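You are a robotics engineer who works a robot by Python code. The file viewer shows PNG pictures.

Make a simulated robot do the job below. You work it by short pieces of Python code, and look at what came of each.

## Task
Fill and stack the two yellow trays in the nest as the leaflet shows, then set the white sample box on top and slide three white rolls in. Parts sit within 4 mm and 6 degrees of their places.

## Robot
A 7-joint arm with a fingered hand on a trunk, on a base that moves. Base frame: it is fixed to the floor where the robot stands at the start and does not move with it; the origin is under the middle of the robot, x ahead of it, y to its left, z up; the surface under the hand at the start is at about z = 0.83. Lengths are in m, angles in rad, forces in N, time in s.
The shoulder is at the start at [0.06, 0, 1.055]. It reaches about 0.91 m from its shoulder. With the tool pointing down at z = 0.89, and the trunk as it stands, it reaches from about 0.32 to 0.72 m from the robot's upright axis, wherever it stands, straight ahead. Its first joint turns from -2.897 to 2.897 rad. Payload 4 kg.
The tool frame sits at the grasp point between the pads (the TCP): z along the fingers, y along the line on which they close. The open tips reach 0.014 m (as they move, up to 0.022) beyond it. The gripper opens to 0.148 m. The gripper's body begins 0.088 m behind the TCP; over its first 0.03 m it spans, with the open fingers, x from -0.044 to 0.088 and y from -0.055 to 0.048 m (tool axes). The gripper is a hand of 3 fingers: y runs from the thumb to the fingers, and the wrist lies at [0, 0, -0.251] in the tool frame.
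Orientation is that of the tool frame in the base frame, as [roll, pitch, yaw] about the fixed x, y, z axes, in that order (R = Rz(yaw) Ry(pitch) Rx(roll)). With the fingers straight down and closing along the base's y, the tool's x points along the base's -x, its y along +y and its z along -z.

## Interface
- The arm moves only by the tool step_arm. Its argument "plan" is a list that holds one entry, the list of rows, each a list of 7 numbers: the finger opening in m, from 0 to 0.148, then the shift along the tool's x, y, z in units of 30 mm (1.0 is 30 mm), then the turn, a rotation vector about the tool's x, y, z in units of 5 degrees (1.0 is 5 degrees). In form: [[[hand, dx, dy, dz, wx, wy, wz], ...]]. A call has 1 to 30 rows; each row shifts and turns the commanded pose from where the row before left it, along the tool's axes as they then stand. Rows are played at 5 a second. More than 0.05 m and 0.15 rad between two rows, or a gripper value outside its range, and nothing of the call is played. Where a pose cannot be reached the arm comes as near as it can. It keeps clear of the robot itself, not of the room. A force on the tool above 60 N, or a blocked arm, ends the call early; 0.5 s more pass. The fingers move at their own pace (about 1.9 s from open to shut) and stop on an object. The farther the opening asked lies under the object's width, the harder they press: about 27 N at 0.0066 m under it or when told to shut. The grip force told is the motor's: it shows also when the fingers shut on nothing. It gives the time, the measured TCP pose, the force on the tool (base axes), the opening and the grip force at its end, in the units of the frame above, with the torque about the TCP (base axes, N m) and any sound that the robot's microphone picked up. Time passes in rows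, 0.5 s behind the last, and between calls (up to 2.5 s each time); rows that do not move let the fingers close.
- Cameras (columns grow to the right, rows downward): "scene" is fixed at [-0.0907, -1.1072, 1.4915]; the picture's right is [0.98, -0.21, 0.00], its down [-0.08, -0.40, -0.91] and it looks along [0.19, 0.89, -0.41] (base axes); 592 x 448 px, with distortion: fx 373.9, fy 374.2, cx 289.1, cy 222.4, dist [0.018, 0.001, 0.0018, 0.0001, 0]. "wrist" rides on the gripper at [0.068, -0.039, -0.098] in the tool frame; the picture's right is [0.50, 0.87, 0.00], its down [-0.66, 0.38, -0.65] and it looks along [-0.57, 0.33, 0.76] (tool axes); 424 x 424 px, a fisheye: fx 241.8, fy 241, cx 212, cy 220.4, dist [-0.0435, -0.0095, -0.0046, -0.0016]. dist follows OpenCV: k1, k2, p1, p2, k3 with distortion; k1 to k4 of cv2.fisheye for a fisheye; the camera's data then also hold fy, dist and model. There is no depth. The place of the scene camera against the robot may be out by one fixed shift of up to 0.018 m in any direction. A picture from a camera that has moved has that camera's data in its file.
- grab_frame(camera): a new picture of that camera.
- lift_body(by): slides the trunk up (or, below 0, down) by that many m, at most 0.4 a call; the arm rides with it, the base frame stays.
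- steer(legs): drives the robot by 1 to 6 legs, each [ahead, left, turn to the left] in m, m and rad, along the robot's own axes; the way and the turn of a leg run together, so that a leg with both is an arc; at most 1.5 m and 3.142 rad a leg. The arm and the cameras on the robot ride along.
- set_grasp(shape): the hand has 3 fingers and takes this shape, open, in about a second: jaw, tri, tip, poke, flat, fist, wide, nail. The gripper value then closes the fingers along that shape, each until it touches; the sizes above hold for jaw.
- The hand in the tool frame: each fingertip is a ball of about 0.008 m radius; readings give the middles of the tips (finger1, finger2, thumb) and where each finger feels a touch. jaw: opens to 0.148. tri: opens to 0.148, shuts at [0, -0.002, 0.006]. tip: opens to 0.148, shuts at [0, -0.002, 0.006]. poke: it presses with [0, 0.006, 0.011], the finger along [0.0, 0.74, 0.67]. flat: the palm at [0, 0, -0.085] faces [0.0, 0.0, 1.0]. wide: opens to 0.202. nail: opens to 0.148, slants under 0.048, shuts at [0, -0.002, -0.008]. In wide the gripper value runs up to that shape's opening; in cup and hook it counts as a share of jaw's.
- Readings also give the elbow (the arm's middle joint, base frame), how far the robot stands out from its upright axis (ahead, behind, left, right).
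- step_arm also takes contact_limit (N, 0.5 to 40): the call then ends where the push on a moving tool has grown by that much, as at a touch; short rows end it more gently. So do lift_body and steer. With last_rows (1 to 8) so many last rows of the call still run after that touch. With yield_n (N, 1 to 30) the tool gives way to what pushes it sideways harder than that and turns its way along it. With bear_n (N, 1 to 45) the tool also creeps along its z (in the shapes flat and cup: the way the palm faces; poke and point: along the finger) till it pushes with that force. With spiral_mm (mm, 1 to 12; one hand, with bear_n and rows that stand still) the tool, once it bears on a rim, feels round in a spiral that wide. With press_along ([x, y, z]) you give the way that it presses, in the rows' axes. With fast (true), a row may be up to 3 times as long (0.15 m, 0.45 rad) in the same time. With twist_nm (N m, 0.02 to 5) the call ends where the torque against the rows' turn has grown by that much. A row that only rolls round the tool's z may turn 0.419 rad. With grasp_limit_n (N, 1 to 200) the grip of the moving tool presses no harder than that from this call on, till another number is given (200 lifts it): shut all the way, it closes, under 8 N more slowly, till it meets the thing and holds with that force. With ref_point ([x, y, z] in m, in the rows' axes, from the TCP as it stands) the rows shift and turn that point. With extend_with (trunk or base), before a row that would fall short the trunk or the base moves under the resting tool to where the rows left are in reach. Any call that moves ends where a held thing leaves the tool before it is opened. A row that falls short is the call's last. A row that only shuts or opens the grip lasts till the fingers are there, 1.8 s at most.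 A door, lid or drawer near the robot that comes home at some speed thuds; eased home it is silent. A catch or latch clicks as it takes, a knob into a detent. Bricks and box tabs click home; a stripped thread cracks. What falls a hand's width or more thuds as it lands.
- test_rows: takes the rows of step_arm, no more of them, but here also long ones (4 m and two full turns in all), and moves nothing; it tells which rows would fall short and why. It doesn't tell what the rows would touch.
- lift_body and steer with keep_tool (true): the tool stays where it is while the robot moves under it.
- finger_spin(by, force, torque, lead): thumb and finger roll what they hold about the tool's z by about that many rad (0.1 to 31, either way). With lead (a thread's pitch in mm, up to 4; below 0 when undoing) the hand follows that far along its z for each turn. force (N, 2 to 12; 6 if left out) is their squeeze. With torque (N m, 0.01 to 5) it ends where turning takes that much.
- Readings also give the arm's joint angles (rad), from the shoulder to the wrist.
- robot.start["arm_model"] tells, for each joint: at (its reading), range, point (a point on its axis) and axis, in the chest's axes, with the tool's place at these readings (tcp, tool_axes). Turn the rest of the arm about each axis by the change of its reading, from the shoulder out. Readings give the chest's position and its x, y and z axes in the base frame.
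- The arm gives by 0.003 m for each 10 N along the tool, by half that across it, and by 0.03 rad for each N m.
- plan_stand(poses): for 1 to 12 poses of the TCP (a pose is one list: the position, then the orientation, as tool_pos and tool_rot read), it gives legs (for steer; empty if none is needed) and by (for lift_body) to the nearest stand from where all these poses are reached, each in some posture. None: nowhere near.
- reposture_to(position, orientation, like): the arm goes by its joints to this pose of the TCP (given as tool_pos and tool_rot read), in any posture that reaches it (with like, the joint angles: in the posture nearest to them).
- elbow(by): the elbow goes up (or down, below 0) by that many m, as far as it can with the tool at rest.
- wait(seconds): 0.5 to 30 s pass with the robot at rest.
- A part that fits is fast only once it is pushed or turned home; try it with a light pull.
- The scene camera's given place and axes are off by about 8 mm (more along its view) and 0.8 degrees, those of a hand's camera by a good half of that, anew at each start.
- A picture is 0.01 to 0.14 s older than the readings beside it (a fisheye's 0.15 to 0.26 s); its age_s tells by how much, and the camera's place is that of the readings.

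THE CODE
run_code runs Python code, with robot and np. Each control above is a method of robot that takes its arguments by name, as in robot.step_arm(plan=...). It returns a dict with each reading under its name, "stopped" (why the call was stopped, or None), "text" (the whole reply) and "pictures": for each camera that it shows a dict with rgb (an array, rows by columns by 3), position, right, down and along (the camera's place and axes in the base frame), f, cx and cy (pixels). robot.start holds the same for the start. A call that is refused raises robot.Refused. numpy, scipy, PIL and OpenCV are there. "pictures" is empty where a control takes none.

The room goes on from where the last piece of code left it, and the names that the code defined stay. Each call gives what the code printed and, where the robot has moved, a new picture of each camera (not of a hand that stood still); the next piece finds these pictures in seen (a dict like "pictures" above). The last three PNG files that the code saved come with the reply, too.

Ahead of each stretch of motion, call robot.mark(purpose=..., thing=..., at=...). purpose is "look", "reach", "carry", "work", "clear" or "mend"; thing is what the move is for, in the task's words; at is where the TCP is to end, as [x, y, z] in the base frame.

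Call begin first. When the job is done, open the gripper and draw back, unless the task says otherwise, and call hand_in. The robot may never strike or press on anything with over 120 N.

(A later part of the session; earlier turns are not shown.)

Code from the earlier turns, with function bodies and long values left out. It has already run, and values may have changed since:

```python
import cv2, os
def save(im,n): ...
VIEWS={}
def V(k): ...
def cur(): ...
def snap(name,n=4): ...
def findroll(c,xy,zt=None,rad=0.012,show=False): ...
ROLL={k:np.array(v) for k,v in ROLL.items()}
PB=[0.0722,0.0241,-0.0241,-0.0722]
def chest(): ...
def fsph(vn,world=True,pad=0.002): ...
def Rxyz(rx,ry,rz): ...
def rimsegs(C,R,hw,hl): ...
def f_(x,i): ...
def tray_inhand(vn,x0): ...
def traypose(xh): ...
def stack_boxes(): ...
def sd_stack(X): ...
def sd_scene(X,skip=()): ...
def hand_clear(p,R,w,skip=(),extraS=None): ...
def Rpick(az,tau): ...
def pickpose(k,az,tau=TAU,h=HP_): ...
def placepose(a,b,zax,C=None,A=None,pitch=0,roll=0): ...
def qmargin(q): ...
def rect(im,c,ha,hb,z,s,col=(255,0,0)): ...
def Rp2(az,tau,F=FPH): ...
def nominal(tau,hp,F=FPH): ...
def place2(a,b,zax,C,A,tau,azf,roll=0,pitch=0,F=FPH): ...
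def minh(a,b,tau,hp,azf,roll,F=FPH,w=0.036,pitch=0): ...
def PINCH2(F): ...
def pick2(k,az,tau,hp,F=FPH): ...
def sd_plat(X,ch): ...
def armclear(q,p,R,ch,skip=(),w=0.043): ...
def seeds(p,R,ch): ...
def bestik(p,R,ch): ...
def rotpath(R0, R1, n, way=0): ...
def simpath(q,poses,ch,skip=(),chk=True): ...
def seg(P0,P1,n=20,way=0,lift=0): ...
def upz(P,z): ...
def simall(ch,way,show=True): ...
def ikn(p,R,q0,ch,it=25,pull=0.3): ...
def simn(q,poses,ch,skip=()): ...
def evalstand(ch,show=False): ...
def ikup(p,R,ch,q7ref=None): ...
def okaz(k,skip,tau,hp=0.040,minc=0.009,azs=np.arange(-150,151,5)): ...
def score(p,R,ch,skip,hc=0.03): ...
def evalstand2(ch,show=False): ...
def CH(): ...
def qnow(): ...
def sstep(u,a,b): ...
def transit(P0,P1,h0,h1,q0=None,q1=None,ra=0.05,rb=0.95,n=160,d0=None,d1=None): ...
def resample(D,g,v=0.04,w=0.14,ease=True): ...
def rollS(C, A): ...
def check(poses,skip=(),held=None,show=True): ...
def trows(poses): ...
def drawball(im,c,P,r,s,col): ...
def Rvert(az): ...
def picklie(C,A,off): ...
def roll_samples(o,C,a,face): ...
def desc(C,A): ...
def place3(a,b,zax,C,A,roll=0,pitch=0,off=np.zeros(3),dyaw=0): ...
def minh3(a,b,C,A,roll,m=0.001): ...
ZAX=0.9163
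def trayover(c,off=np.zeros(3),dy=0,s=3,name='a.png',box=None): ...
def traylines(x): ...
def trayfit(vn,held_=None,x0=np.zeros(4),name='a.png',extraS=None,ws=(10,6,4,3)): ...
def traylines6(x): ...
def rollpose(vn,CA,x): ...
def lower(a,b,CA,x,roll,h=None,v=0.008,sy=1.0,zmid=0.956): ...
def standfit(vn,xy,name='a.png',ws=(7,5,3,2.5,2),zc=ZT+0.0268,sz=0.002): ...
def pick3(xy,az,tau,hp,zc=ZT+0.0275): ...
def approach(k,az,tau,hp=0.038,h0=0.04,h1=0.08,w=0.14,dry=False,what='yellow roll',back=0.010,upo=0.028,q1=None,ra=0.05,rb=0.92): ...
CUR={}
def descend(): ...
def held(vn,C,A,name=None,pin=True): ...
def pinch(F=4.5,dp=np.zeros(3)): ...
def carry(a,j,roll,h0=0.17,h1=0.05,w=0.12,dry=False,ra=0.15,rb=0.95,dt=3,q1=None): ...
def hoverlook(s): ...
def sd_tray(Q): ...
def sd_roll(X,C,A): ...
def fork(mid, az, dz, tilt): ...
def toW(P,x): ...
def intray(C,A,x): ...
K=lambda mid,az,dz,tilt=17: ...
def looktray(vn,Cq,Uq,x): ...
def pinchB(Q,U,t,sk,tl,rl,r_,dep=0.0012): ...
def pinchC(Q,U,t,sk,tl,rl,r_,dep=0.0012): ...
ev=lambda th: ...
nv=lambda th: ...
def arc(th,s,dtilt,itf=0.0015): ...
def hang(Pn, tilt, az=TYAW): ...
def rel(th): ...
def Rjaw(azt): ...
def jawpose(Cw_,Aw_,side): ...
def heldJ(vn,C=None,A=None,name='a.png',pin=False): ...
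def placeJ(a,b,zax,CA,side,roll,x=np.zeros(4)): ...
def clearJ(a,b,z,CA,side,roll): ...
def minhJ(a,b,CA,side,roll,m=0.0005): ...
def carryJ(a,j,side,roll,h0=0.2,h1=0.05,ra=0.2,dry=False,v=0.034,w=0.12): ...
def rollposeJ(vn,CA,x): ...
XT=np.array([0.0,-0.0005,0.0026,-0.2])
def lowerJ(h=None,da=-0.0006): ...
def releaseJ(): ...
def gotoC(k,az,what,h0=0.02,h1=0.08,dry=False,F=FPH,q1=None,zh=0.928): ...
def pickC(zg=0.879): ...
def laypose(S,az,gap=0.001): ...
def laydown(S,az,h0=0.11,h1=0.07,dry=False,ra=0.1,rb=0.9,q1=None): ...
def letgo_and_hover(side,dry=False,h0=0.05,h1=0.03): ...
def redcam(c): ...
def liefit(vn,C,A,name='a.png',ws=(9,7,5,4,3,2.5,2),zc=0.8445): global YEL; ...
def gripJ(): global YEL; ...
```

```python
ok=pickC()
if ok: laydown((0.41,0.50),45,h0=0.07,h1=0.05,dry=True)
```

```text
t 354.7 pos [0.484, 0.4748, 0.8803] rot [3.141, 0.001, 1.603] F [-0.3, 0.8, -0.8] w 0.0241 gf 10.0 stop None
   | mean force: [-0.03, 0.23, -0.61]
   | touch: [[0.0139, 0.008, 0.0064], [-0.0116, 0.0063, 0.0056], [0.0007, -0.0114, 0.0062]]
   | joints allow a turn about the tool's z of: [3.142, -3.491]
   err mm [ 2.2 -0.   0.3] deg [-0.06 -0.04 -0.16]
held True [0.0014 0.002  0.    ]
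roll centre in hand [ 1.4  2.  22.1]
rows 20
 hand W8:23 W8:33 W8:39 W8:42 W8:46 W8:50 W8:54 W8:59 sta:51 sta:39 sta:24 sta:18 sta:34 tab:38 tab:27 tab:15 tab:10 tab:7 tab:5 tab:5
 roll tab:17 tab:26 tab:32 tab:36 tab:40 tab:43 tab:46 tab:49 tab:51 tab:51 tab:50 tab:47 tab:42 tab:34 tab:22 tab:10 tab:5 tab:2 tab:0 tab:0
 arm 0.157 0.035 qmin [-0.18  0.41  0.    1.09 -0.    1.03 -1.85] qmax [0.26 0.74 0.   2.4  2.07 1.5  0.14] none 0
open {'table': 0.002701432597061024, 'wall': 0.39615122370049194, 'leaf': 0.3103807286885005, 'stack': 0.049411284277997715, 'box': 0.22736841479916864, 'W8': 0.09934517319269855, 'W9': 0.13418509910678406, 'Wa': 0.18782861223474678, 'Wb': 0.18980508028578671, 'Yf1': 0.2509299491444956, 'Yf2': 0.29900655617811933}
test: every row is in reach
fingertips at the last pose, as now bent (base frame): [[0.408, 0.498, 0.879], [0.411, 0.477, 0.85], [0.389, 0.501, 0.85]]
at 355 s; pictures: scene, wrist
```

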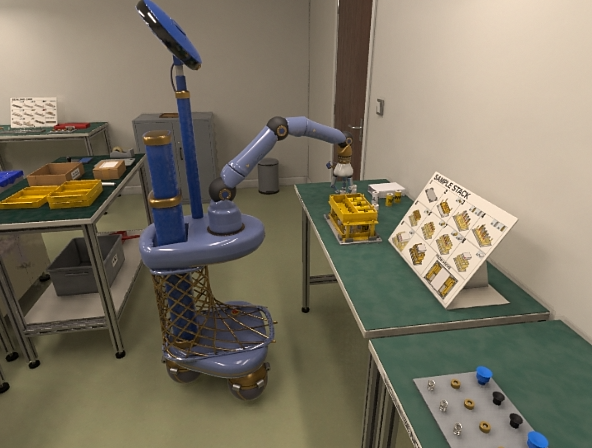

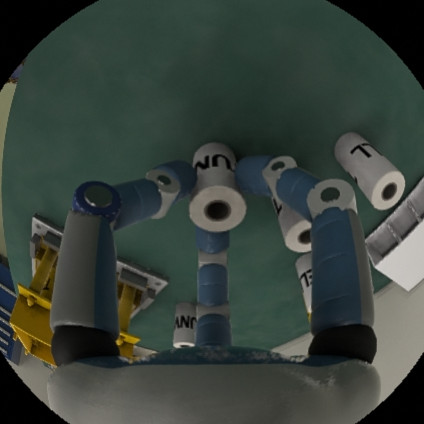

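```python
C,A=CUR['CA']; CUR['CA']=(C*np.array([0.6,0.6,1]),A)
r=laydown((0.405,0.505),45,h0=0.06,h1=0.05)
letgo_and_hover(1,dry=True)
```

```text
rows 20
 hand W8:23 W8:33 W8:38 W8:42 W8:45 W8:50 W8:54 tab:57 sta:52 sta:36 sta:22 sta:19 sta:37 tab:38 tab:28 tab:16 tab:11 tab:8 tab:6 tab:6
 roll tab:15 tab:23 tab:28 tab:32 tab:36 tab:39 tab:42 tab:45 tab:47 tab:49 tab:48 tab:46 tab:41 tab:33 tab:22 tab:10 tab:5 tab:2 tab:0 tab:0
 arm 0.153 0.034 qmin [-0.17  0.4   0.    1.1   0.01  1.03 -1.86] qmax [0.26 0.74 0.   2.42 2.09 1.49 0.13] none 0
open {'table': 0.0035280867718891027, 'wall': 0.4009283381903029, 'leaf': 0.31501789280570963, 'stack': 0.055922750504010306, 'box': 0.23157935404137828, 'W8': 0.10306176319423332, 'W9': 0.13730186151064355, 'Wa': 0.19441716308942117, 'Wb': 0.19510260741894211, 'Yf1': 0.25657597968189305, 'Yf2': 0.30415891185413113}
t 358.8 pos [0.3922, 0.4934, 0.8618] rot [2.219, -0.942, 1.807] F [-0.2, 0.3, -0.8] w 0.0234 gf 10.2 stop None
   | touch: [[0.0147, 0.0073, 0.0049], [-0.0124, 0.0072, 0.0051], [0.0004, -0.0126, 0.0067]]
   | joints allow a turn about the tool's z of: [6.109, -1.047]
   err mm [0.5 0.8 0.7] deg [ 0.07 -0.21  0.06]
[[0.0186, 0.01, 0.0046], [-0.0172, 0.0103, 0.0055], [0.0002, -0.0183, 0.0062]] [ 0.824  0.6    0.717  2.412  2.107  0.754 -2.084]
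rows 17
 hand tab:15 tab:23 tab:27 sta:17 sta:14 tab:27 tab:28 tab:29 tab:31 tab:33 tab:36 tab:39 tab:41 tab:43 tab:44 tab:43 tab:38
 arm 0.156 0.028 qmin [-0.25  0.44  0.    1.47 -0.    1.06 -1.79] qmax [0.25 0.58 0.   2.4  2.04 1.3  1.03] none 0
 to roll [ 7 10 11 11 11 10 11 12 15 17 20 23 25 27 26 25 22]
test: every row is in reach
fingertips at the last pose, as now bent (base frame): [[0.434, 0.506, 0.88], [0.408, 0.48, 0.88], [0.401, 0.512, 0.879]]
at 359 s; pictures: scene, wrist
```

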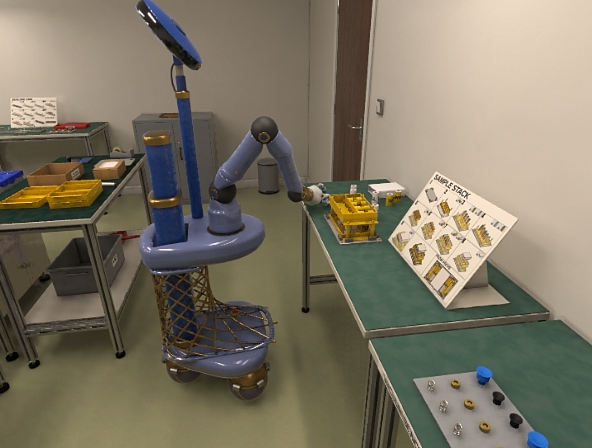

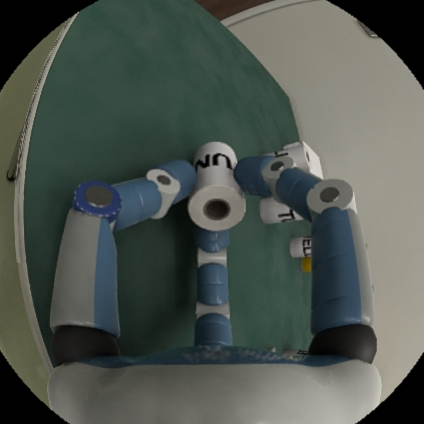

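```python
letgo_and_hover(1)
```

```text
rows 17
 hand tab:15 tab:23 tab:27 sta:17 sta:14 tab:27 tab:28 tab:29 tab:31 tab:33 tab:36 tab:39 tab:41 tab:43 tab:44 tab:43 tab:38
 arm 0.156 0.028 qmin [-0.25  0.44  0.    1.47 -0.    1.06 -1.79] qmax [0.25 0.58 0.   2.4  2.04 1.3  1.03] none 0
 to roll [ 7 10 11 11 11 10 11 12 15 17 20 23 25 27 26 25 22]
t 364.1 pos [0.4128, 0.4997, 0.8845] rot [-3.139, -0.004, 0.78] F [-0.1, -0.5, -0.1] w 0.0545 gf 0.1 stop None
   | mean force: [-0.12, -0.18, -0.35]
   | joints allow a turn about the tool's z of: [2.618, -4.712]
   err mm [1.4 1.2 0.2] deg [ 0.27 -0.06 -0.31]
fit n 111 inl 110 med 0.24
fit n 111 inl 111 med 0.23
W5q lying at [0.4017 0.5045 0.8439] az 43.7
moved [-3.6 -1.1 -0.6] [-0.173  0.503  0.091  1.534 -0.045  1.105  1.068]
at 364 s; pictures: scene, wrist, a.png
```

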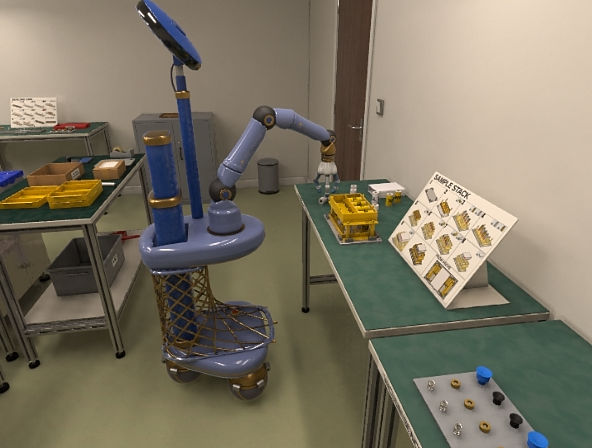

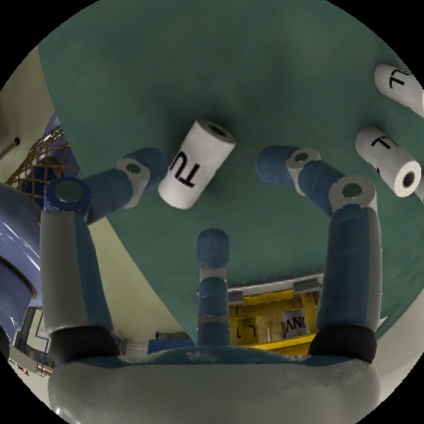

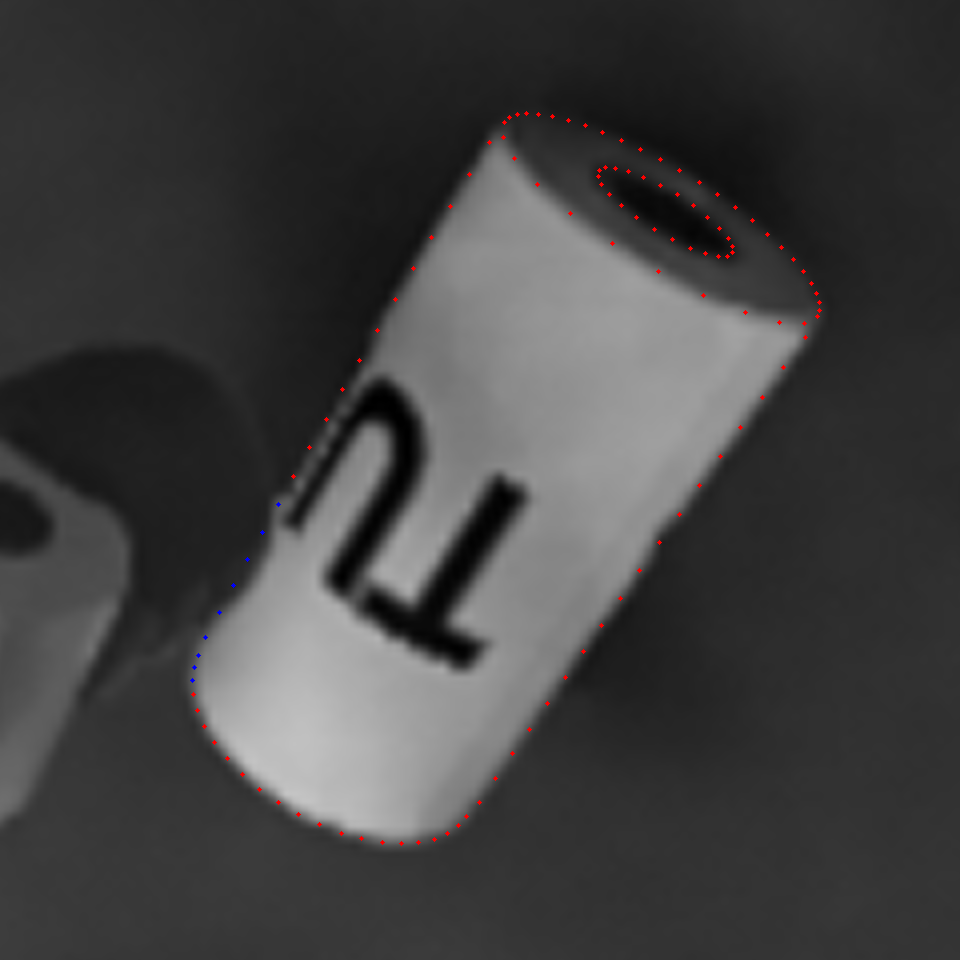

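```python
ok=gripJ(); print(ok)
CA0=CUR['CA']
for rl in (10,20,25,30,35,40): print(rl, round((minhJ(-0.032,PB[3],CA0,1,rl)-ZAX)*1000,1))
carryJ(-0.032,3,1,30,h0=0.17,h1=0.06,dry=True)
```

```text
t 367.0 pos [0.4079, 0.4971, 0.849] rot [3.141, 0.002, 0.768] F [0.2, -0.1, 0.0] w 0.0375 gf 5.5 stop None
   | mean force: [-0.05, 0.13, -0.08]
   | touch: [[0.0197, 0.007, 0.0043], [-0.0197, 0.0083, 0.0046], [0.0, -0.0214, 0.0062]]
   | joints allow a turn about the tool's z of: [2.618, -4.712]
   err mm [ 0.2 -0.2 -0.7] deg [-0.1   0.06  0.32]
[[0.0207, 0.0125, 0.0047], [-0.0201, 0.0128, 0.0038], [-0.0005, -0.0273, 0.0067]]
fit n 112 inl 108 med 0.24
fit n 112 inl 107 med 0.25
in hand [ 1.2 -7.4  4.3] yaw -1.0 tilt 0.7
True
10 29.0
20 24.5
25 22.5
30 20.5
35 19.0
40 17.0
rows 15
 hand tab:22 tab:54 tab:81 sta:86 sta:71 sta:52 sta:42 sta:46 sta:42 sta:39 sta:41 sta:44 sta:38 sta:25 sta:21
 roll tab:17 tab:49 tab:76 tab:98 sta:84 sta:65 sta:46 sta:40 sta:38 sta:41 sta:47 sta:44 sta:29 sta:15 sta:8
 arm 0.218 0.209 qmin [-0.24  0.3   0.    1.49 -0.56  1.05  0.99] qmax [ 0.27  0.51  0.    1.58 -0.    1.29  1.59] none 0
test: every row is in reach
fingertips at the last pose, as now bent (base frame): [[0.408, 0.108, 0.977], [0.368, 0.11, 0.978], [0.39, 0.142, 0.956]]
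at 367 s; pictures: scene, wrist, a.png
```

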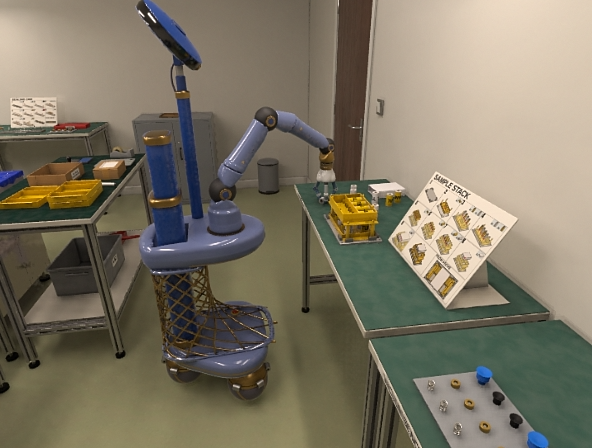

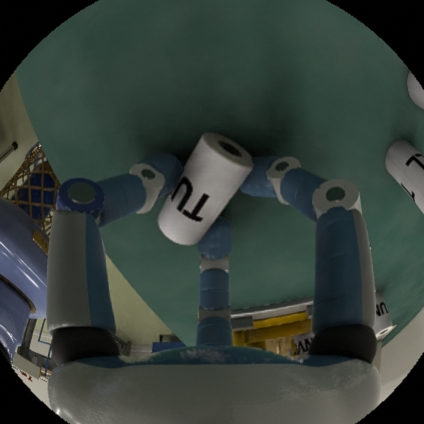

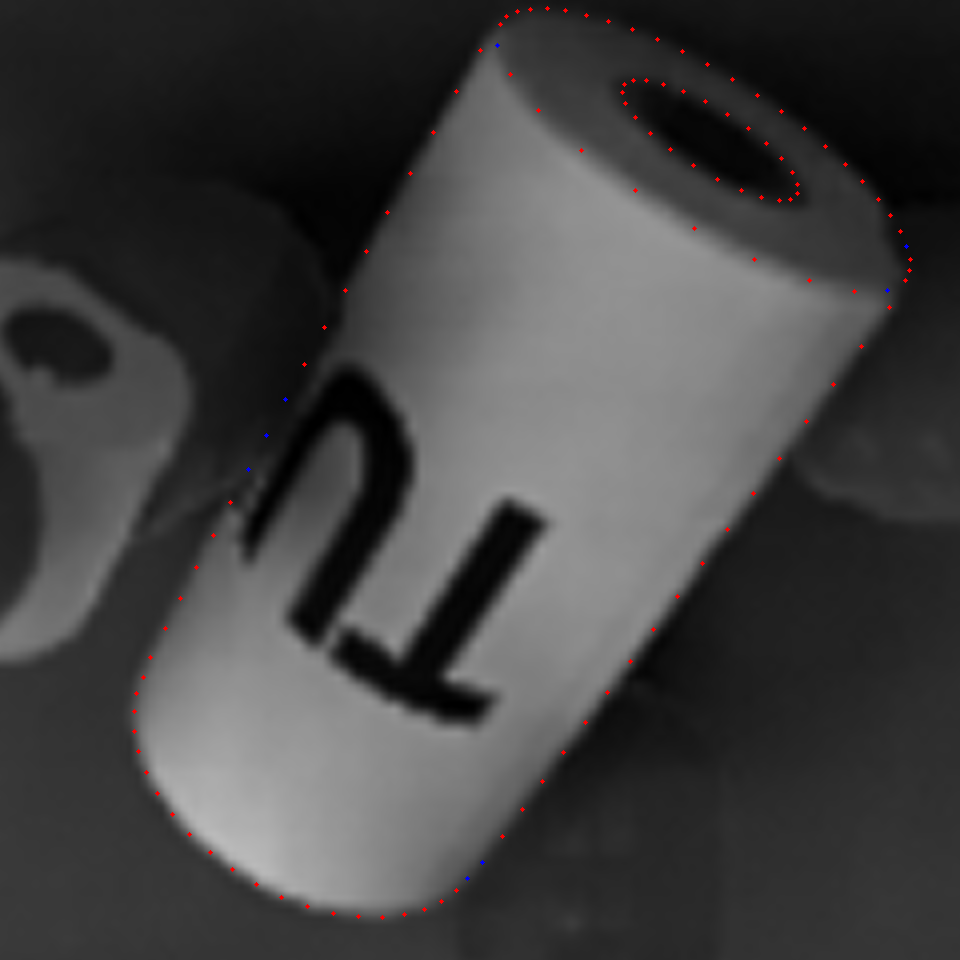

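```python
carryJ(-0.032,3,1,30,h0=0.16,h1=0.06)
```

```text
rows 15
 hand tab:22 tab:53 tab:79 sta:82 sta:67 sta:48 sta:38 sta:42 sta:39 sta:37 sta:40 sta:42 sta:37 sta:25 sta:21
 roll tab:17 tab:48 tab:75 tab:95 sta:80 sta:62 sta:43 sta:37 sta:35 sta:38 sta:45 sta:43 sta:29 sta:15 sta:8
 arm 0.218 0.209 qmin [-0.24  0.3   0.    1.49 -0.56  1.05  0.99] qmax [ 0.27  0.51  0.    1.58 -0.    1.28  1.59] none 0
t 370.5 pos [0.3897, 0.1215, 0.976] rot [2.616, -0.024, -0.063] F [0.3, 0.3, -0.7] w 0.0375 gf 6.0 stop None
   | mean force: [-0.14, 0.07, -0.53]
   | touch: [[0.0195, 0.0069, 0.0049], [-0.02, 0.0066, 0.0046], [0.0002, -0.0212, 0.0055]]
   | joints allow a turn about the tool's z of: [2.443, -4.712]
   err mm [ 2.4 -0.6  3. ] deg [-0.14 -0.29  0.19]
[[0.0199, 0.0109, 0.005], [-0.02, 0.0127, 0.0045], [-0.0005, -0.0273, 0.0067]] [ 0.04   0.417 -0.325  1.511 -0.419  1.107  1.484]
fit n 111 inl 101 med 0.21
fit n 112 inl 101 med 0.26
W5s in hand [ 1.2 -8.   4.6] yaw -0.9 tilt -0.5
tray [ 0.3 -0.3  2. ] -0.2 sd [0.2 0.4 0.3] n 56 inl 56 med 0.24
roll in tray: a -29.8 b -72.5 above seat 49.7 | yaw 0.7 pitch 1.4
at 371 s; pictures: scene, wrist, b.png, a.png
```

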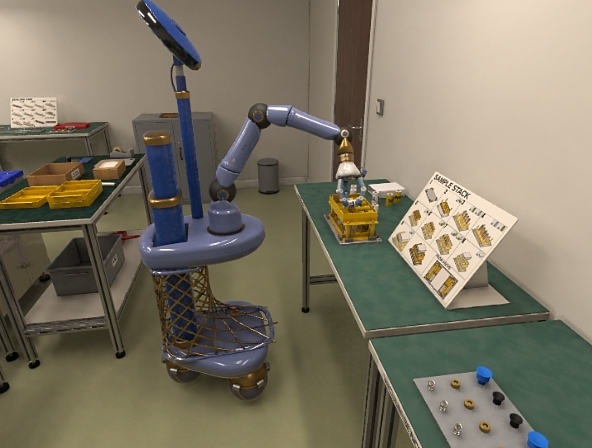

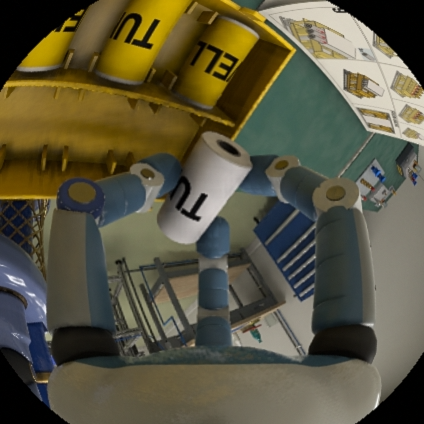

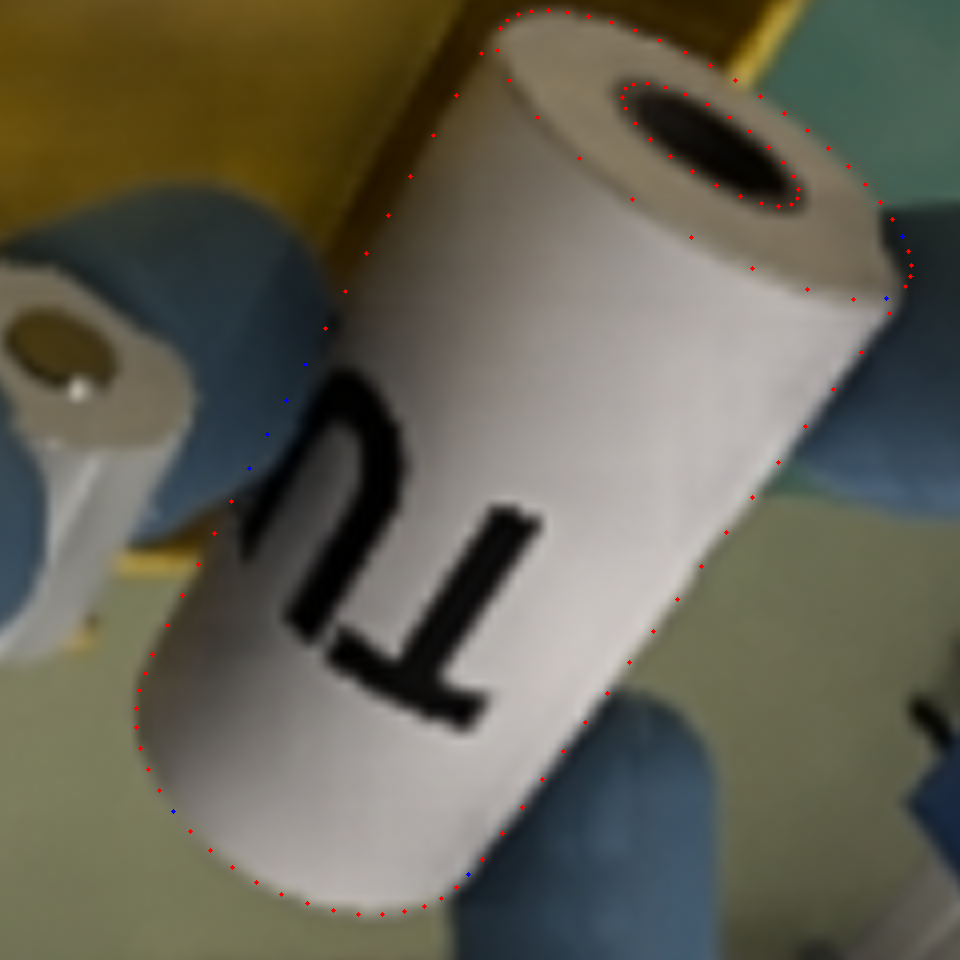

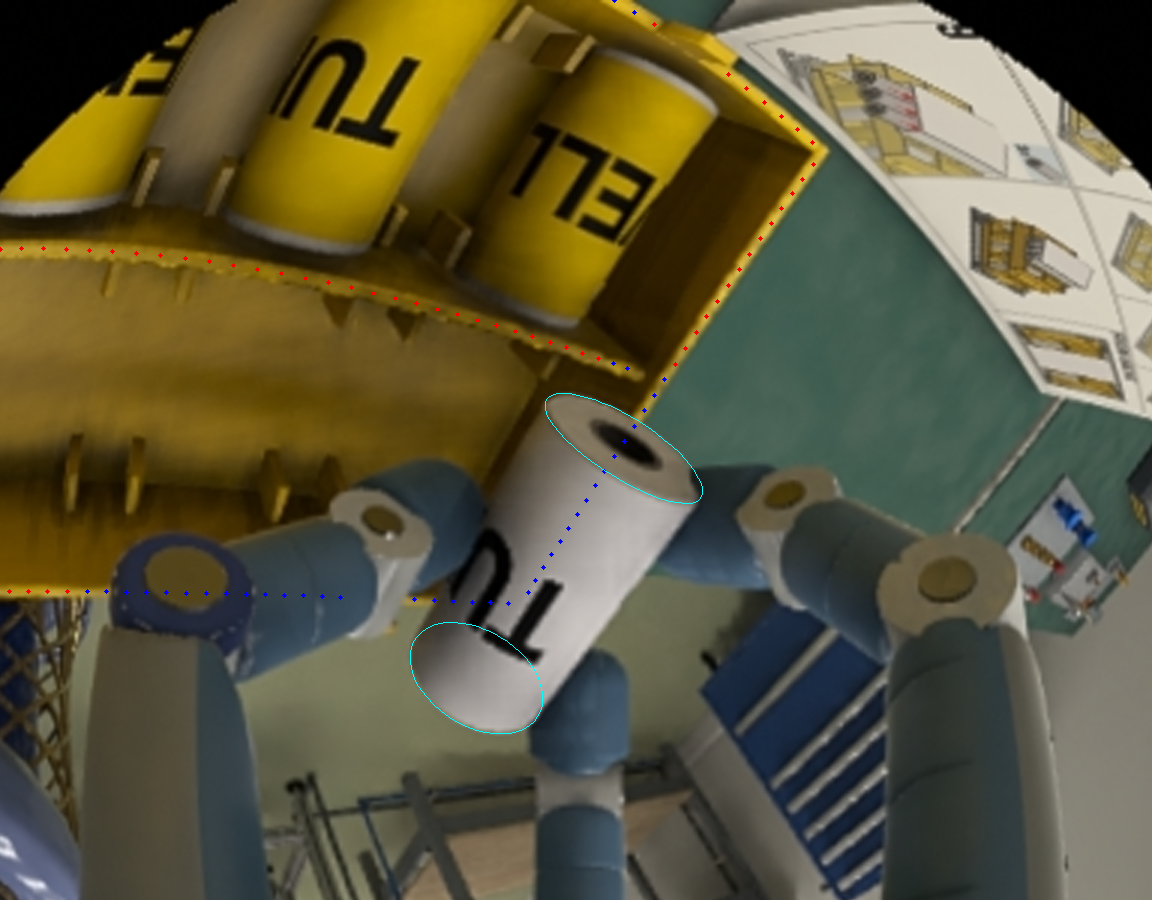

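```python
CUR['CA']=CA0; CUR['x']=0.7*CUR['x']+0.3*XT; r=lowerJ(h=ZAX+0.0215,da=-0.0003)
```

```text
release over seat 21.5
t 372.5 pos [0.3868, 0.1227, 0.9472] rot [2.619, -0.008, -0.071] F [-0.2, -0.4, -1.1] w 0.0375 gf 6.2 stop None
   | mean force: [0.08, 0.15, -0.63]
   | touch: [[0.0199, 0.007, 0.005], [-0.0202, 0.007, 0.005], [-0.0006, -0.0203, 0.006]]
   | joints allow a turn about the tool's z of: [2.443, -4.712]
   err mm [-1.1  0.5 -0.2] deg [ 0.06  0.03 -0.27]
tray [-0.1  0.7  2.5] -0.29 sd [0.1 0.3 0.2] n 51 inl 51 med 0.23
roll in tray: a -32.3 b -72.8 above seat 21.0 | yaw -0.2 pitch -0.0
at 373 s; pictures: scene, wrist, a.png
```

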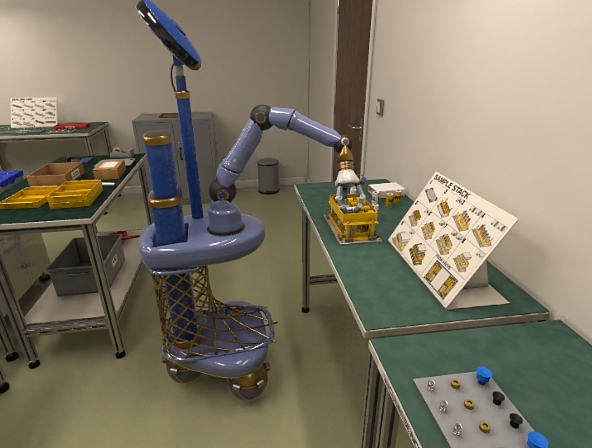

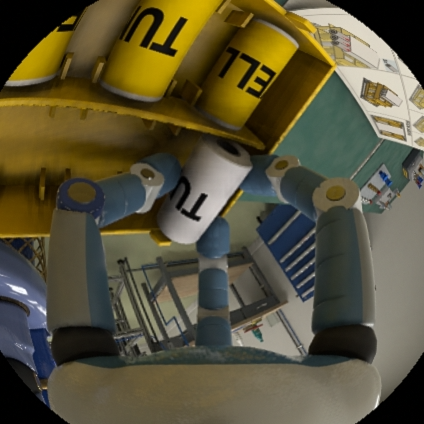

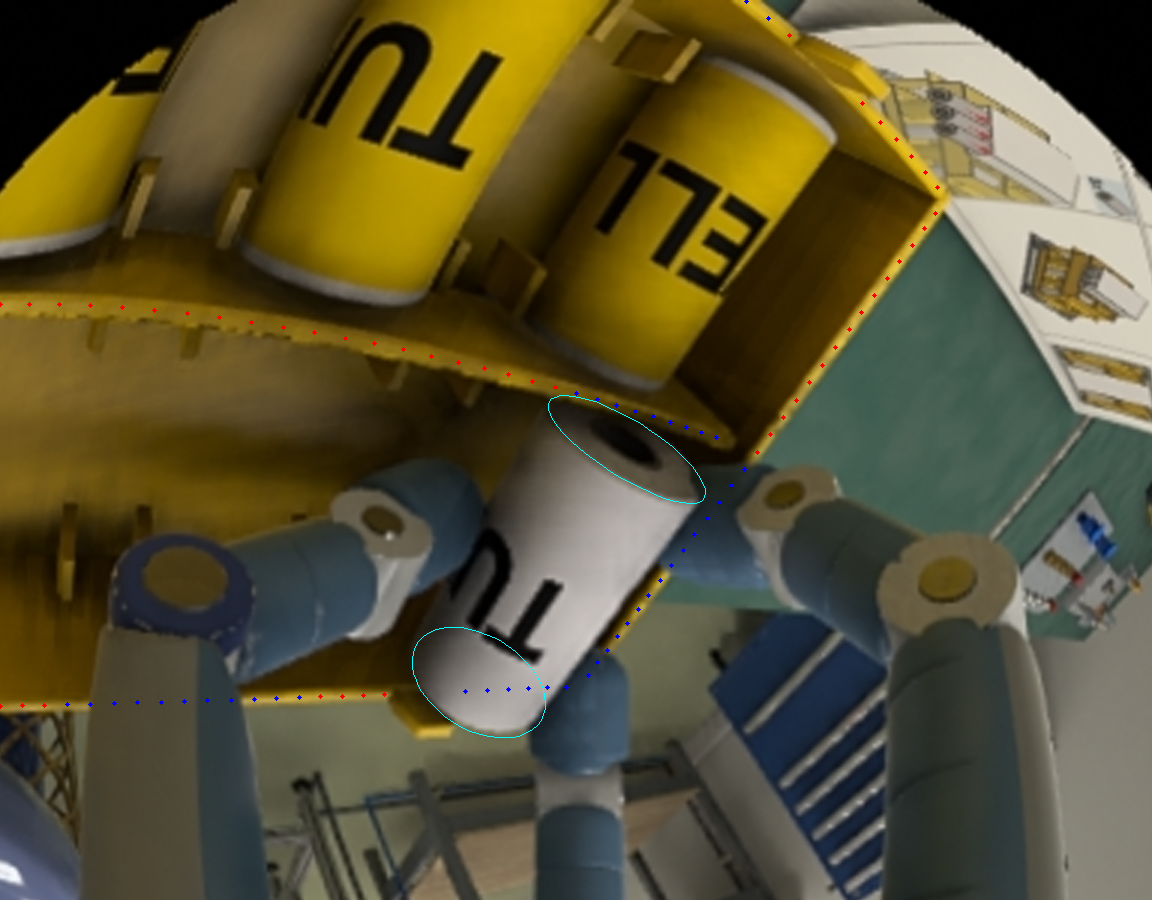

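```python
releaseJ(); print(qnow())
```

```text
tray [-1.7  2.6  4.2] -0.22 sd [0.1 0.3 0.3] n 81 inl 80 med 0.02
[ 0.026  0.407 -0.328  1.484 -0.414  1.162  1.475]
at 375 s; pictures: scene, wrist, c.png
```

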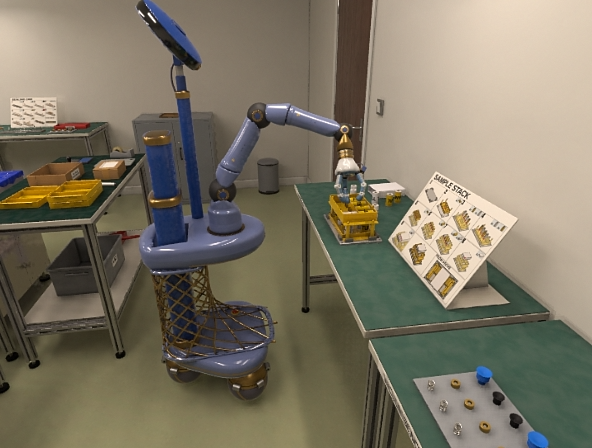

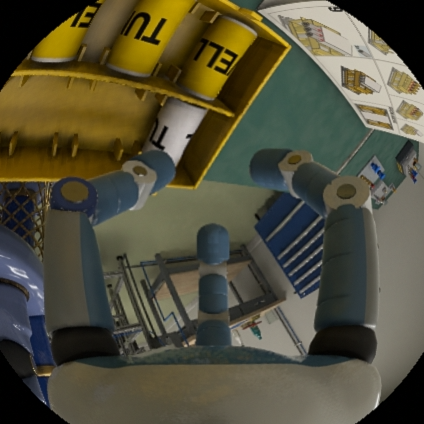

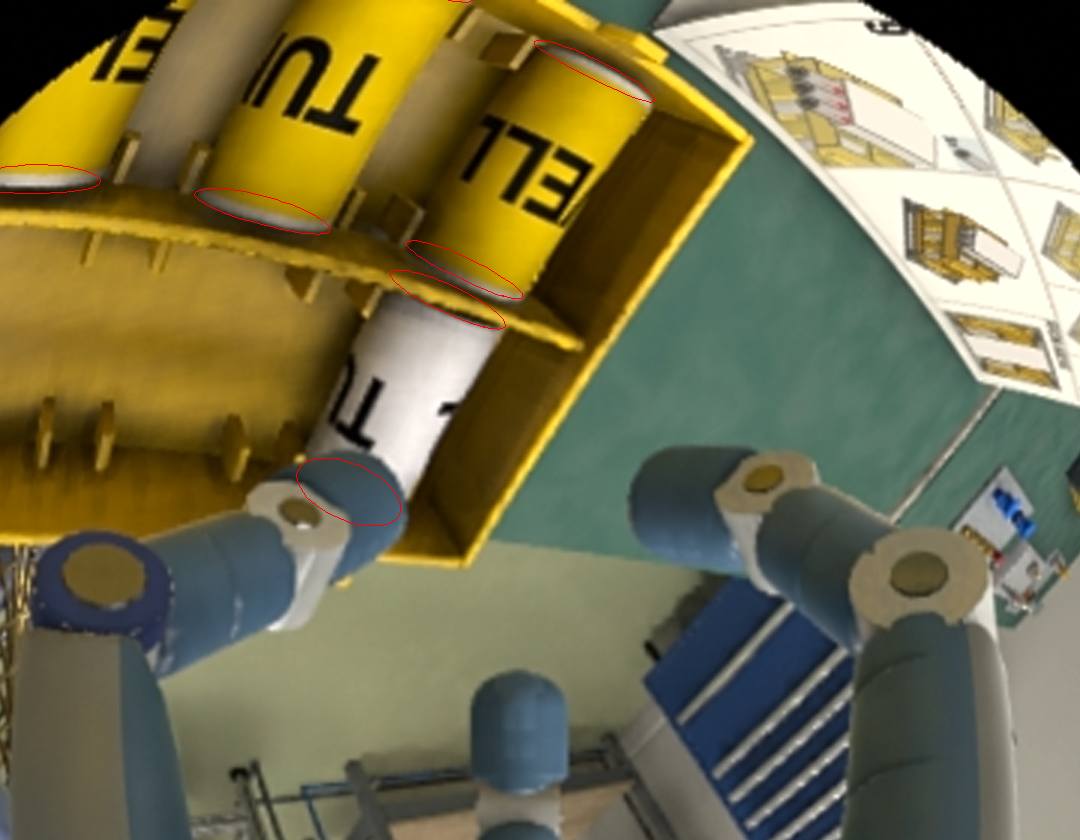

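```python
for az in (7,15,25,35):
    R=Rp2(az,0); D=hand_clear(np.r_[ROLL['W8'],0.879],R,0.042,skip=('W8',)); print(az,{k:round(v*1000) for k,v in D.items() if v<0.04}, np.round(ikup(np.r_[ROLL['W8'],0.879],R,CH()),2), np.round(ikup(np.r_[ROLL['W8'],0.928],R,CH()),2))
gotoC('W8',18,'white roll',h0=0.04,h1=0.07,dry=True)
```

```text
7 {'table': 33, 'W9': 28} [-0.18  0.95  0.    0.76 -0.    1.43  1.11] [-0.18  0.97  0.    0.57 -0.    1.61  1.11]
15 {'table': 33, 'W9': 22} [-0.18  0.95  0.    0.76 -0.    1.43  0.97] [-0.18  0.97  0.    0.57 -0.    1.61  0.97]
25 {'table': 33, 'W9': 16} [-0.18  0.95  0.    0.76 -0.    1.43  0.79] [-0.18  0.97  0.    0.57 -0.    1.61  0.79]
35 {'table': 33, 'W9': 10} [-0.18  0.95  0.    0.76 -0.    1.43  0.62] [-0.18  0.97  0.    0.57 -0.    1.61  0.62]
rows 12
 hand sta:44 sta:48 sta:48 sta:45 sta:43 sta:51 sta:53 sta:72 W8:80 W8:57 W8:40 W8:31
 arm 0.196 0.223 qmin [-0.18  0.39  0.    0.53 -0.51  1.24  0.91] qmax [ 0.24  0.97  0.    1.44 -0.    1.64  1.48] none 0
test: every row is in reach
fingertips at the last pose, as now bent (base frame): [[0.566, 0.498, 0.92], [0.531, 0.457, 0.92], [0.514, 0.509, 0.92]]
at 375 s; pictures: scene, wrist
```

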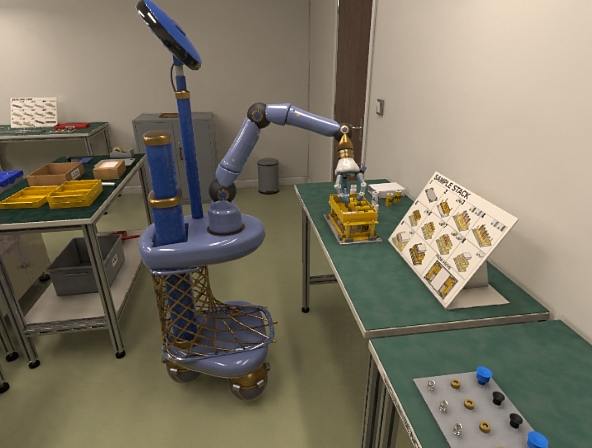

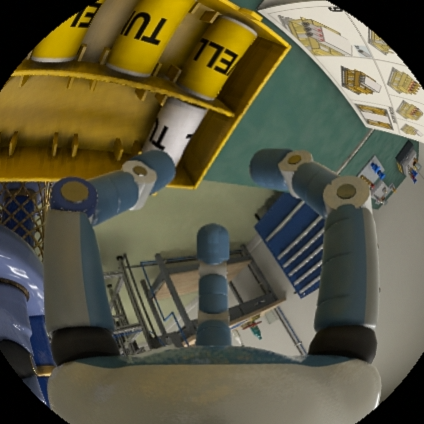

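```python
gotoC('W8',18,'white roll',h0=0.04,h1=0.06)
```

```text
rows 12
 hand sta:44 sta:47 sta:46 sta:43 sta:40 sta:47 sta:49 sta:68 W8:77 W8:55 W8:39 W8:31
 arm 0.196 0.223 qmin [-0.18  0.39  0.    0.54 -0.51  1.24  0.91] qmax [ 0.24  0.97  0.    1.44 -0.    1.63  1.48] none 0
t 378.0 pos [0.5386, 0.489, 0.9244] rot [-3.137, 0.007, 0.84] F [0.2, -0.8, -1.3] w 0.0421 gf 0.0 stop None
   | mean force: [0.17, 0.28, -0.48]
   | joints allow a turn about the tool's z of: [2.094, -4.014]
   err mm [ 1.1  1.2 -3.6] deg [-0.12  0.46  0.13]
hole [0.5424 0.4899] [4.9 2.1] (102.6, 12.8, 48) [-0.145  0.974  0.101  0.572 -0.086  1.606  0.937]
fit n 120 inl 116 med 0.24
W8a roll at [0.5424 0.4901 0.8588] shift [-0.   0.3]
at 378 s; pictures: scene, wrist, a.png
```

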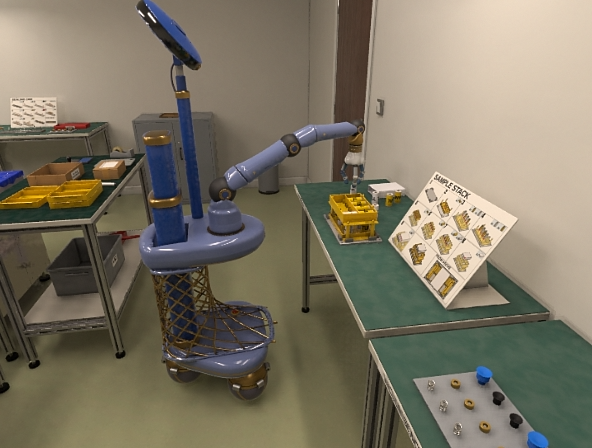

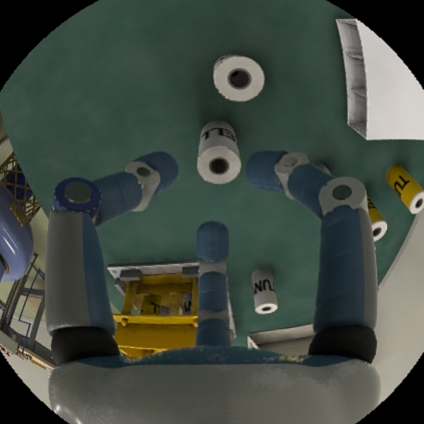

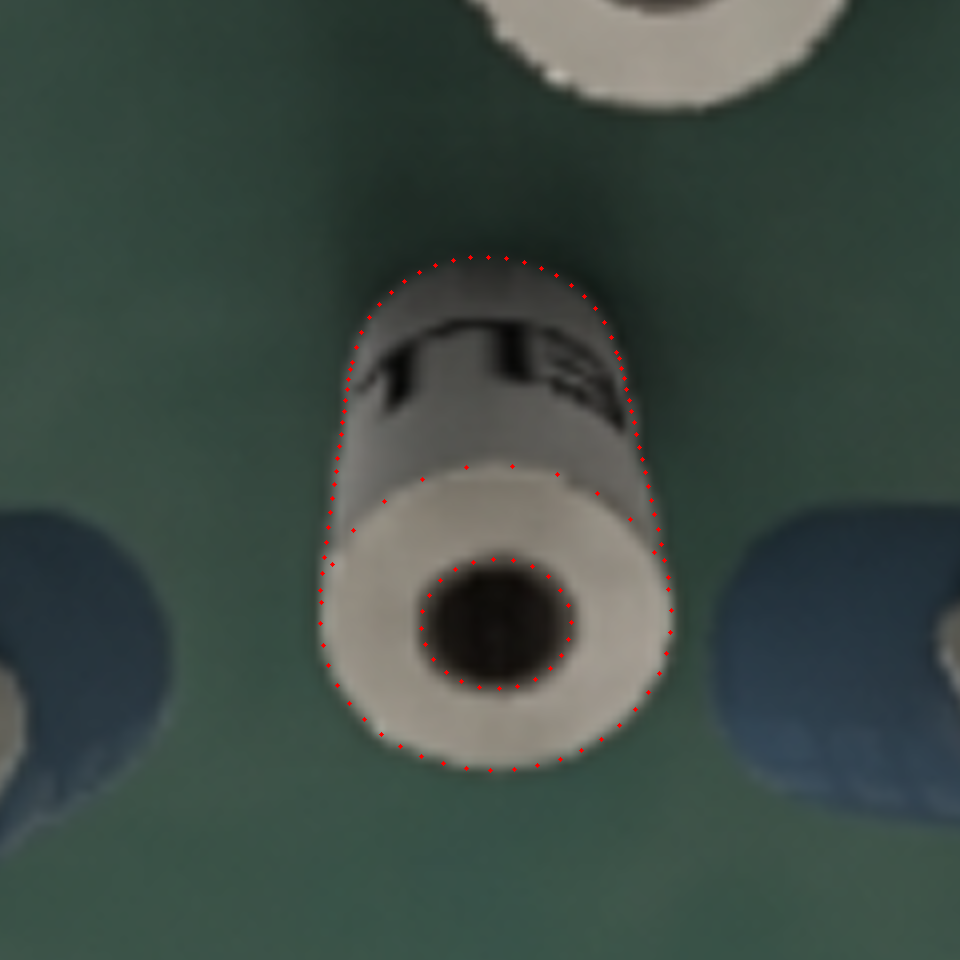

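```python
f=findroll(V('W8a'),ROLL['W9']); print('W9',f); ROLL['W9']=f[0]
ok=pickC(); snap('W8g')
C,A=CUR['CA']; CUR['CA']=(C*np.array([0.6,0.6,1]),A)
if ok: laydown((0.405,0.505),45,h0=0.05,h1=0.05,dry=True)
```

```text
W9 (array([0.5649, 0.5441]), 110.7, 13.1, 48)
t 380.6 pos [0.5386, 0.4904, 0.8789] rot [3.139, 0.001, 0.839] F [1.1, 0.4, -1.2] w 0.0254 gf 10.3 stop None
   | mean force: [-0.25, 0.36, 0.04]
   | touch: [[0.0129, 0.008, 0.0052], [-0.0127, 0.0082, 0.0059], [-0.0002, -0.0131, 0.0055]]
   | joints allow a turn about the tool's z of: [2.269, -4.189]
   err mm [-2.7 -0.6 -0.7] deg [-0.14 -0.07  0.07]
held True [-0.0001  0.0007  0.    ]
roll centre in hand [-0.1  0.7 21.4]
rows 23
 hand W9:20 W9:19 W9:21 W9:24 W9:30 W9:37 W9:45 tab:51 tab:50 tab:49 sta:45 sta:28 sta:14 sta:4 sta:7 sta:33 tab:37 tab:28 tab:17 tab:12 tab:9 tab:7 tab:7
 roll tab:13 tab:18 tab:22 tab:25 tab:28 tab:31 tab:34 tab:37 tab:40 tab:43 tab:45 tab:47 tab:48 tab:47 tab:44 tab:40 tab:32 tab:22 tab:10 tab:5 tab:2 tab:0 tab:0
 arm 0.154 0.013 qmin [-0.18  0.4   0.    0.61  0.01  1.03 -1.85] qmax [0.25 1.   0.   2.42 2.09 1.68 0.9 ] none 0
open {'table': 0.004363287887692699, 'wall': 0.4000405337061733, 'leaf': 0.3156620272197515, 'stack': 0.05596118507209472, 'box': 0.23062964401262706, 'W9': 0.14090034088603956, 'Wa': 0.19407990815085066, 'Wb': 0.1943064016430692, 'Yf1': 0.2558499135275581, 'Yf2': 0.3033341616947825}
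test: every row is in reach
fingertips at the last pose, as now bent (base frame): [[0.4, 0.502, 0.879], [0.405, 0.482, 0.85], [0.381, 0.506, 0.851]]
at 381 s; pictures: scene, wrist
```

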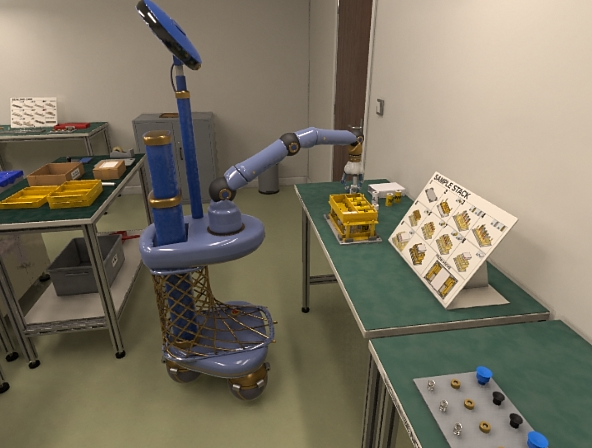

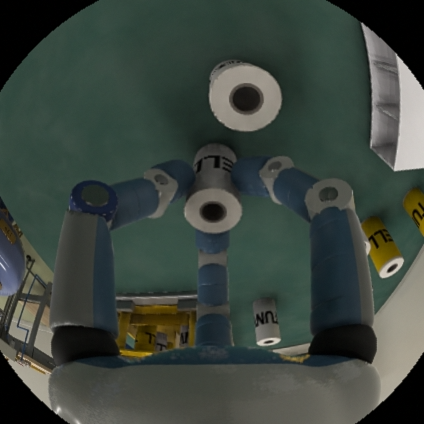

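```python
def laytest(S,az,h0,h1,ra,rb,q1=None):
    Pl=laypose(S,az); Pu=(Pl[0]+[0,0,0.012],Pl[1])
    poses=resample(transit(cur(),Pu,h0,h1,q0=qnow(),ra=ra,rb=rb,q1=q1),0.0,v=0.034,w=0.14)
    rows=check([(p,R,0.03) for p,R,g in poses],held=CUR['CA'],show=False)
    h=min(rows[:-2],key=lambda r:r[1]); ro=min(rows[1:-2],key=lambda r:r[3])
    print(S,az,h0,h1,ra,rb,'n',len(poses),'hand',h[0],round(h[1]*1000),'roll',ro[2],round(ro[3]*1000),'arm',round(min(r[4] for r in rows)*1000),round(min(r[5] for r in rows)*1000),'q4min',round(min(r[6][3] for r in rows if r[6] is not None),2))
for S in((0.405,0.505),(0.40,0.52)):
  for h0,h1,ra,rb in((0.05,0.05,0.1,0.9),(0.07,0.08,0.1,0.9),(0.06,0.06,0.2,0.97),(0.07,0.07,0.25,1.0)): laytest(S,45,h0,h1,ra,rb)
```

```text
(0.405, 0.505) 45 0.05 0.05 0.1 0.9 n 19 hand stack 5 roll table 19 arm 154 13 q4min 0.61
(0.405, 0.505) 45 0.07 0.08 0.1 0.9 n 19 hand stack 21 roll table 27 arm 154 29 q4min 0.55
(0.405, 0.505) 45 0.06 0.06 0.2 0.97 n 19 hand stack 8 roll table 30 arm 154 17 q4min 0.71
(0.405, 0.505) 45 0.07 0.07 0.25 1.0 n 20 hand stack 10 roll table 28 arm 154 20 q4min 0.7
(0.4, 0.52) 45 0.05 0.05 0.1 0.9 n 19 hand stack 4 roll table 19 arm 148 10 q4min 0.61
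(0.4, 0.52) 45 0.07 0.08 0.1 0.9 n 20 hand stack 19 roll table 26 arm 148 28 q4min 0.55
(0.4, 0.52) 45 0.06 0.06 0.2 0.97 n 20 hand stack 6 roll table 30 arm 148 14 q4min 0.71
(0.4, 0.52) 45 0.07 0.07 0.25 1.0 n 20 hand stack 10 roll table 29 arm 148 18 q4min 0.7
at 381 s; pictures: none, as the robot has not moved
```

```python
r=laydown((0.405,0.505),45,h0=0.065,h1=0.09)
letgo_and_hover(-1,dry=True,h0=0.055,h1=0.035)
```

```text
rows 23
 hand W9:21 W9:22 W9:25 W9:31 W9:38 W9:47 W9:56 W9:66 tab:70 tab:70 sta:62 sta:48 sta:34 sta:23 sta:26 sta:46 tab:48 tab:29 tab:17 tab:12 tab:9 tab:7 tab:7
 roll tab:17 tab:26 tab:32 tab:37 tab:42 tab:46 tab:51 tab:55 tab:60 tab:64 tab:67 tab:69 tab:69 tab:67 tab:63 tab:55 tab:42 tab:22 tab:10 tab:5 tab:2 tab:0 tab:0
 arm 0.154 0.032 qmin [-0.19  0.36  0.    0.55 -0.    1.03 -1.85] qmax [0.25 1.01 0.   2.42 2.09 1.73 0.92] none 0
open {'table': 0.004363287887692699, 'wall': 0.4000405337061733, 'leaf': 0.3156620272197515, 'stack': 0.05596118507209472, 'box': 0.23062964401262706, 'W9': 0.14090034088603956, 'Wa': 0.19407990815085066, 'Wb': 0.1943064016430692, 'Yf1': 0.2558499135275581, 'Yf2': 0.3033341616947825}
t 385.4 pos [0.3903, 0.491, 0.8623] rot [2.221, -0.939, 1.806] F [0.5, -0.1, -0.4] w 0.0249 gf 10.2 stop None
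   | touch: [[0.013, 0.0079, 0.0053], [-0.0125, 0.009, 0.0056], [0.0003, -0.0134, 0.0049]]
   | joints allow a turn about the tool's z of: [6.109, -0.873]
   err mm [-2.3 -2.2  0.4] deg [-0.11 -0.18  0.09]
[[0.0173, 0.01, 0.0051], [-0.0171, 0.0096, 0.0053], [0.0005, -0.0186, 0.0049]] [ 1.091  0.801  1.035  2.419  2.224  0.529 -2.346]
rows 22
 hand tab:16 tab:23 tab:25 tab:26 tab:27 tab:27 sta:23 sta:21 sta:26 tab:30 tab:31 tab:32 tab:34 tab:35 tab:37 tab:39 tab:41 tab:42 tab:44 tab:44 tab:43 tab:38
 arm 0.155 0.035 qmin [-0.28  0.43  0.    1.51  0.    1.05 -2.19] qmax [ 0.24  0.54  0.    2.41  2.06  1.28 -1.83] none 0
 to roll [ 8 10 10 10  9  8  4  3  2  2  3  5  8 11 14 17 20 23 25 26 26 22]
test: every row is in reach
fingertips at the last pose, as now bent (base frame): [[0.377, 0.505, 0.879], [0.401, 0.529, 0.879], [0.409, 0.497, 0.879]]
at 385 s; pictures: scene, wrist
```

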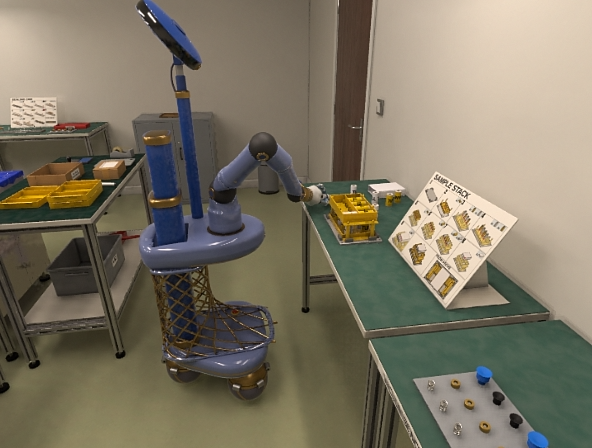

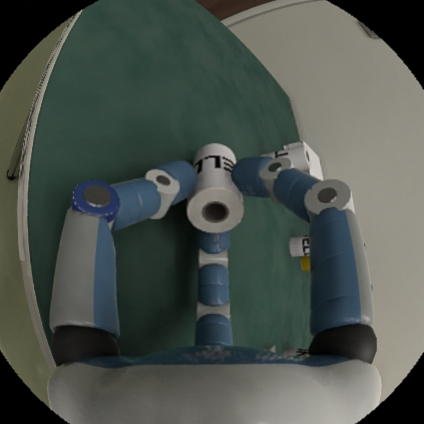

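```python
letgo_and_hover(-1,dry=True,h0=0.075,h1=0.04)
```

```text
rows 23
 hand tab:18 tab:29 tab:33 tab:35 tab:36 tab:37 sta:32 sta:29 sta:32 tab:39 tab:39 tab:40 tab:41 tab:42 tab:43 tab:44 tab:45 tab:46 tab:47 tab:47 tab:46 tab:44 tab:38
 arm 0.154 0.044 qmin [-0.28  0.41  0.    1.51  0.    1.04 -2.18] qmax [ 0.24  0.53  0.    2.42  2.07  1.3  -1.81] none 0
 to roll [ 8 14 16 17 18 17 13 12 12 12 12 13 14 16 18 21 23 25 27 28 28 27 22]
test: every row is in reach
fingertips at the last pose, as now bent (base frame): [[0.377, 0.505, 0.879], [0.401, 0.529, 0.879], [0.409, 0.497, 0.879]]
at 385 s; pictures: scene, wrist
```

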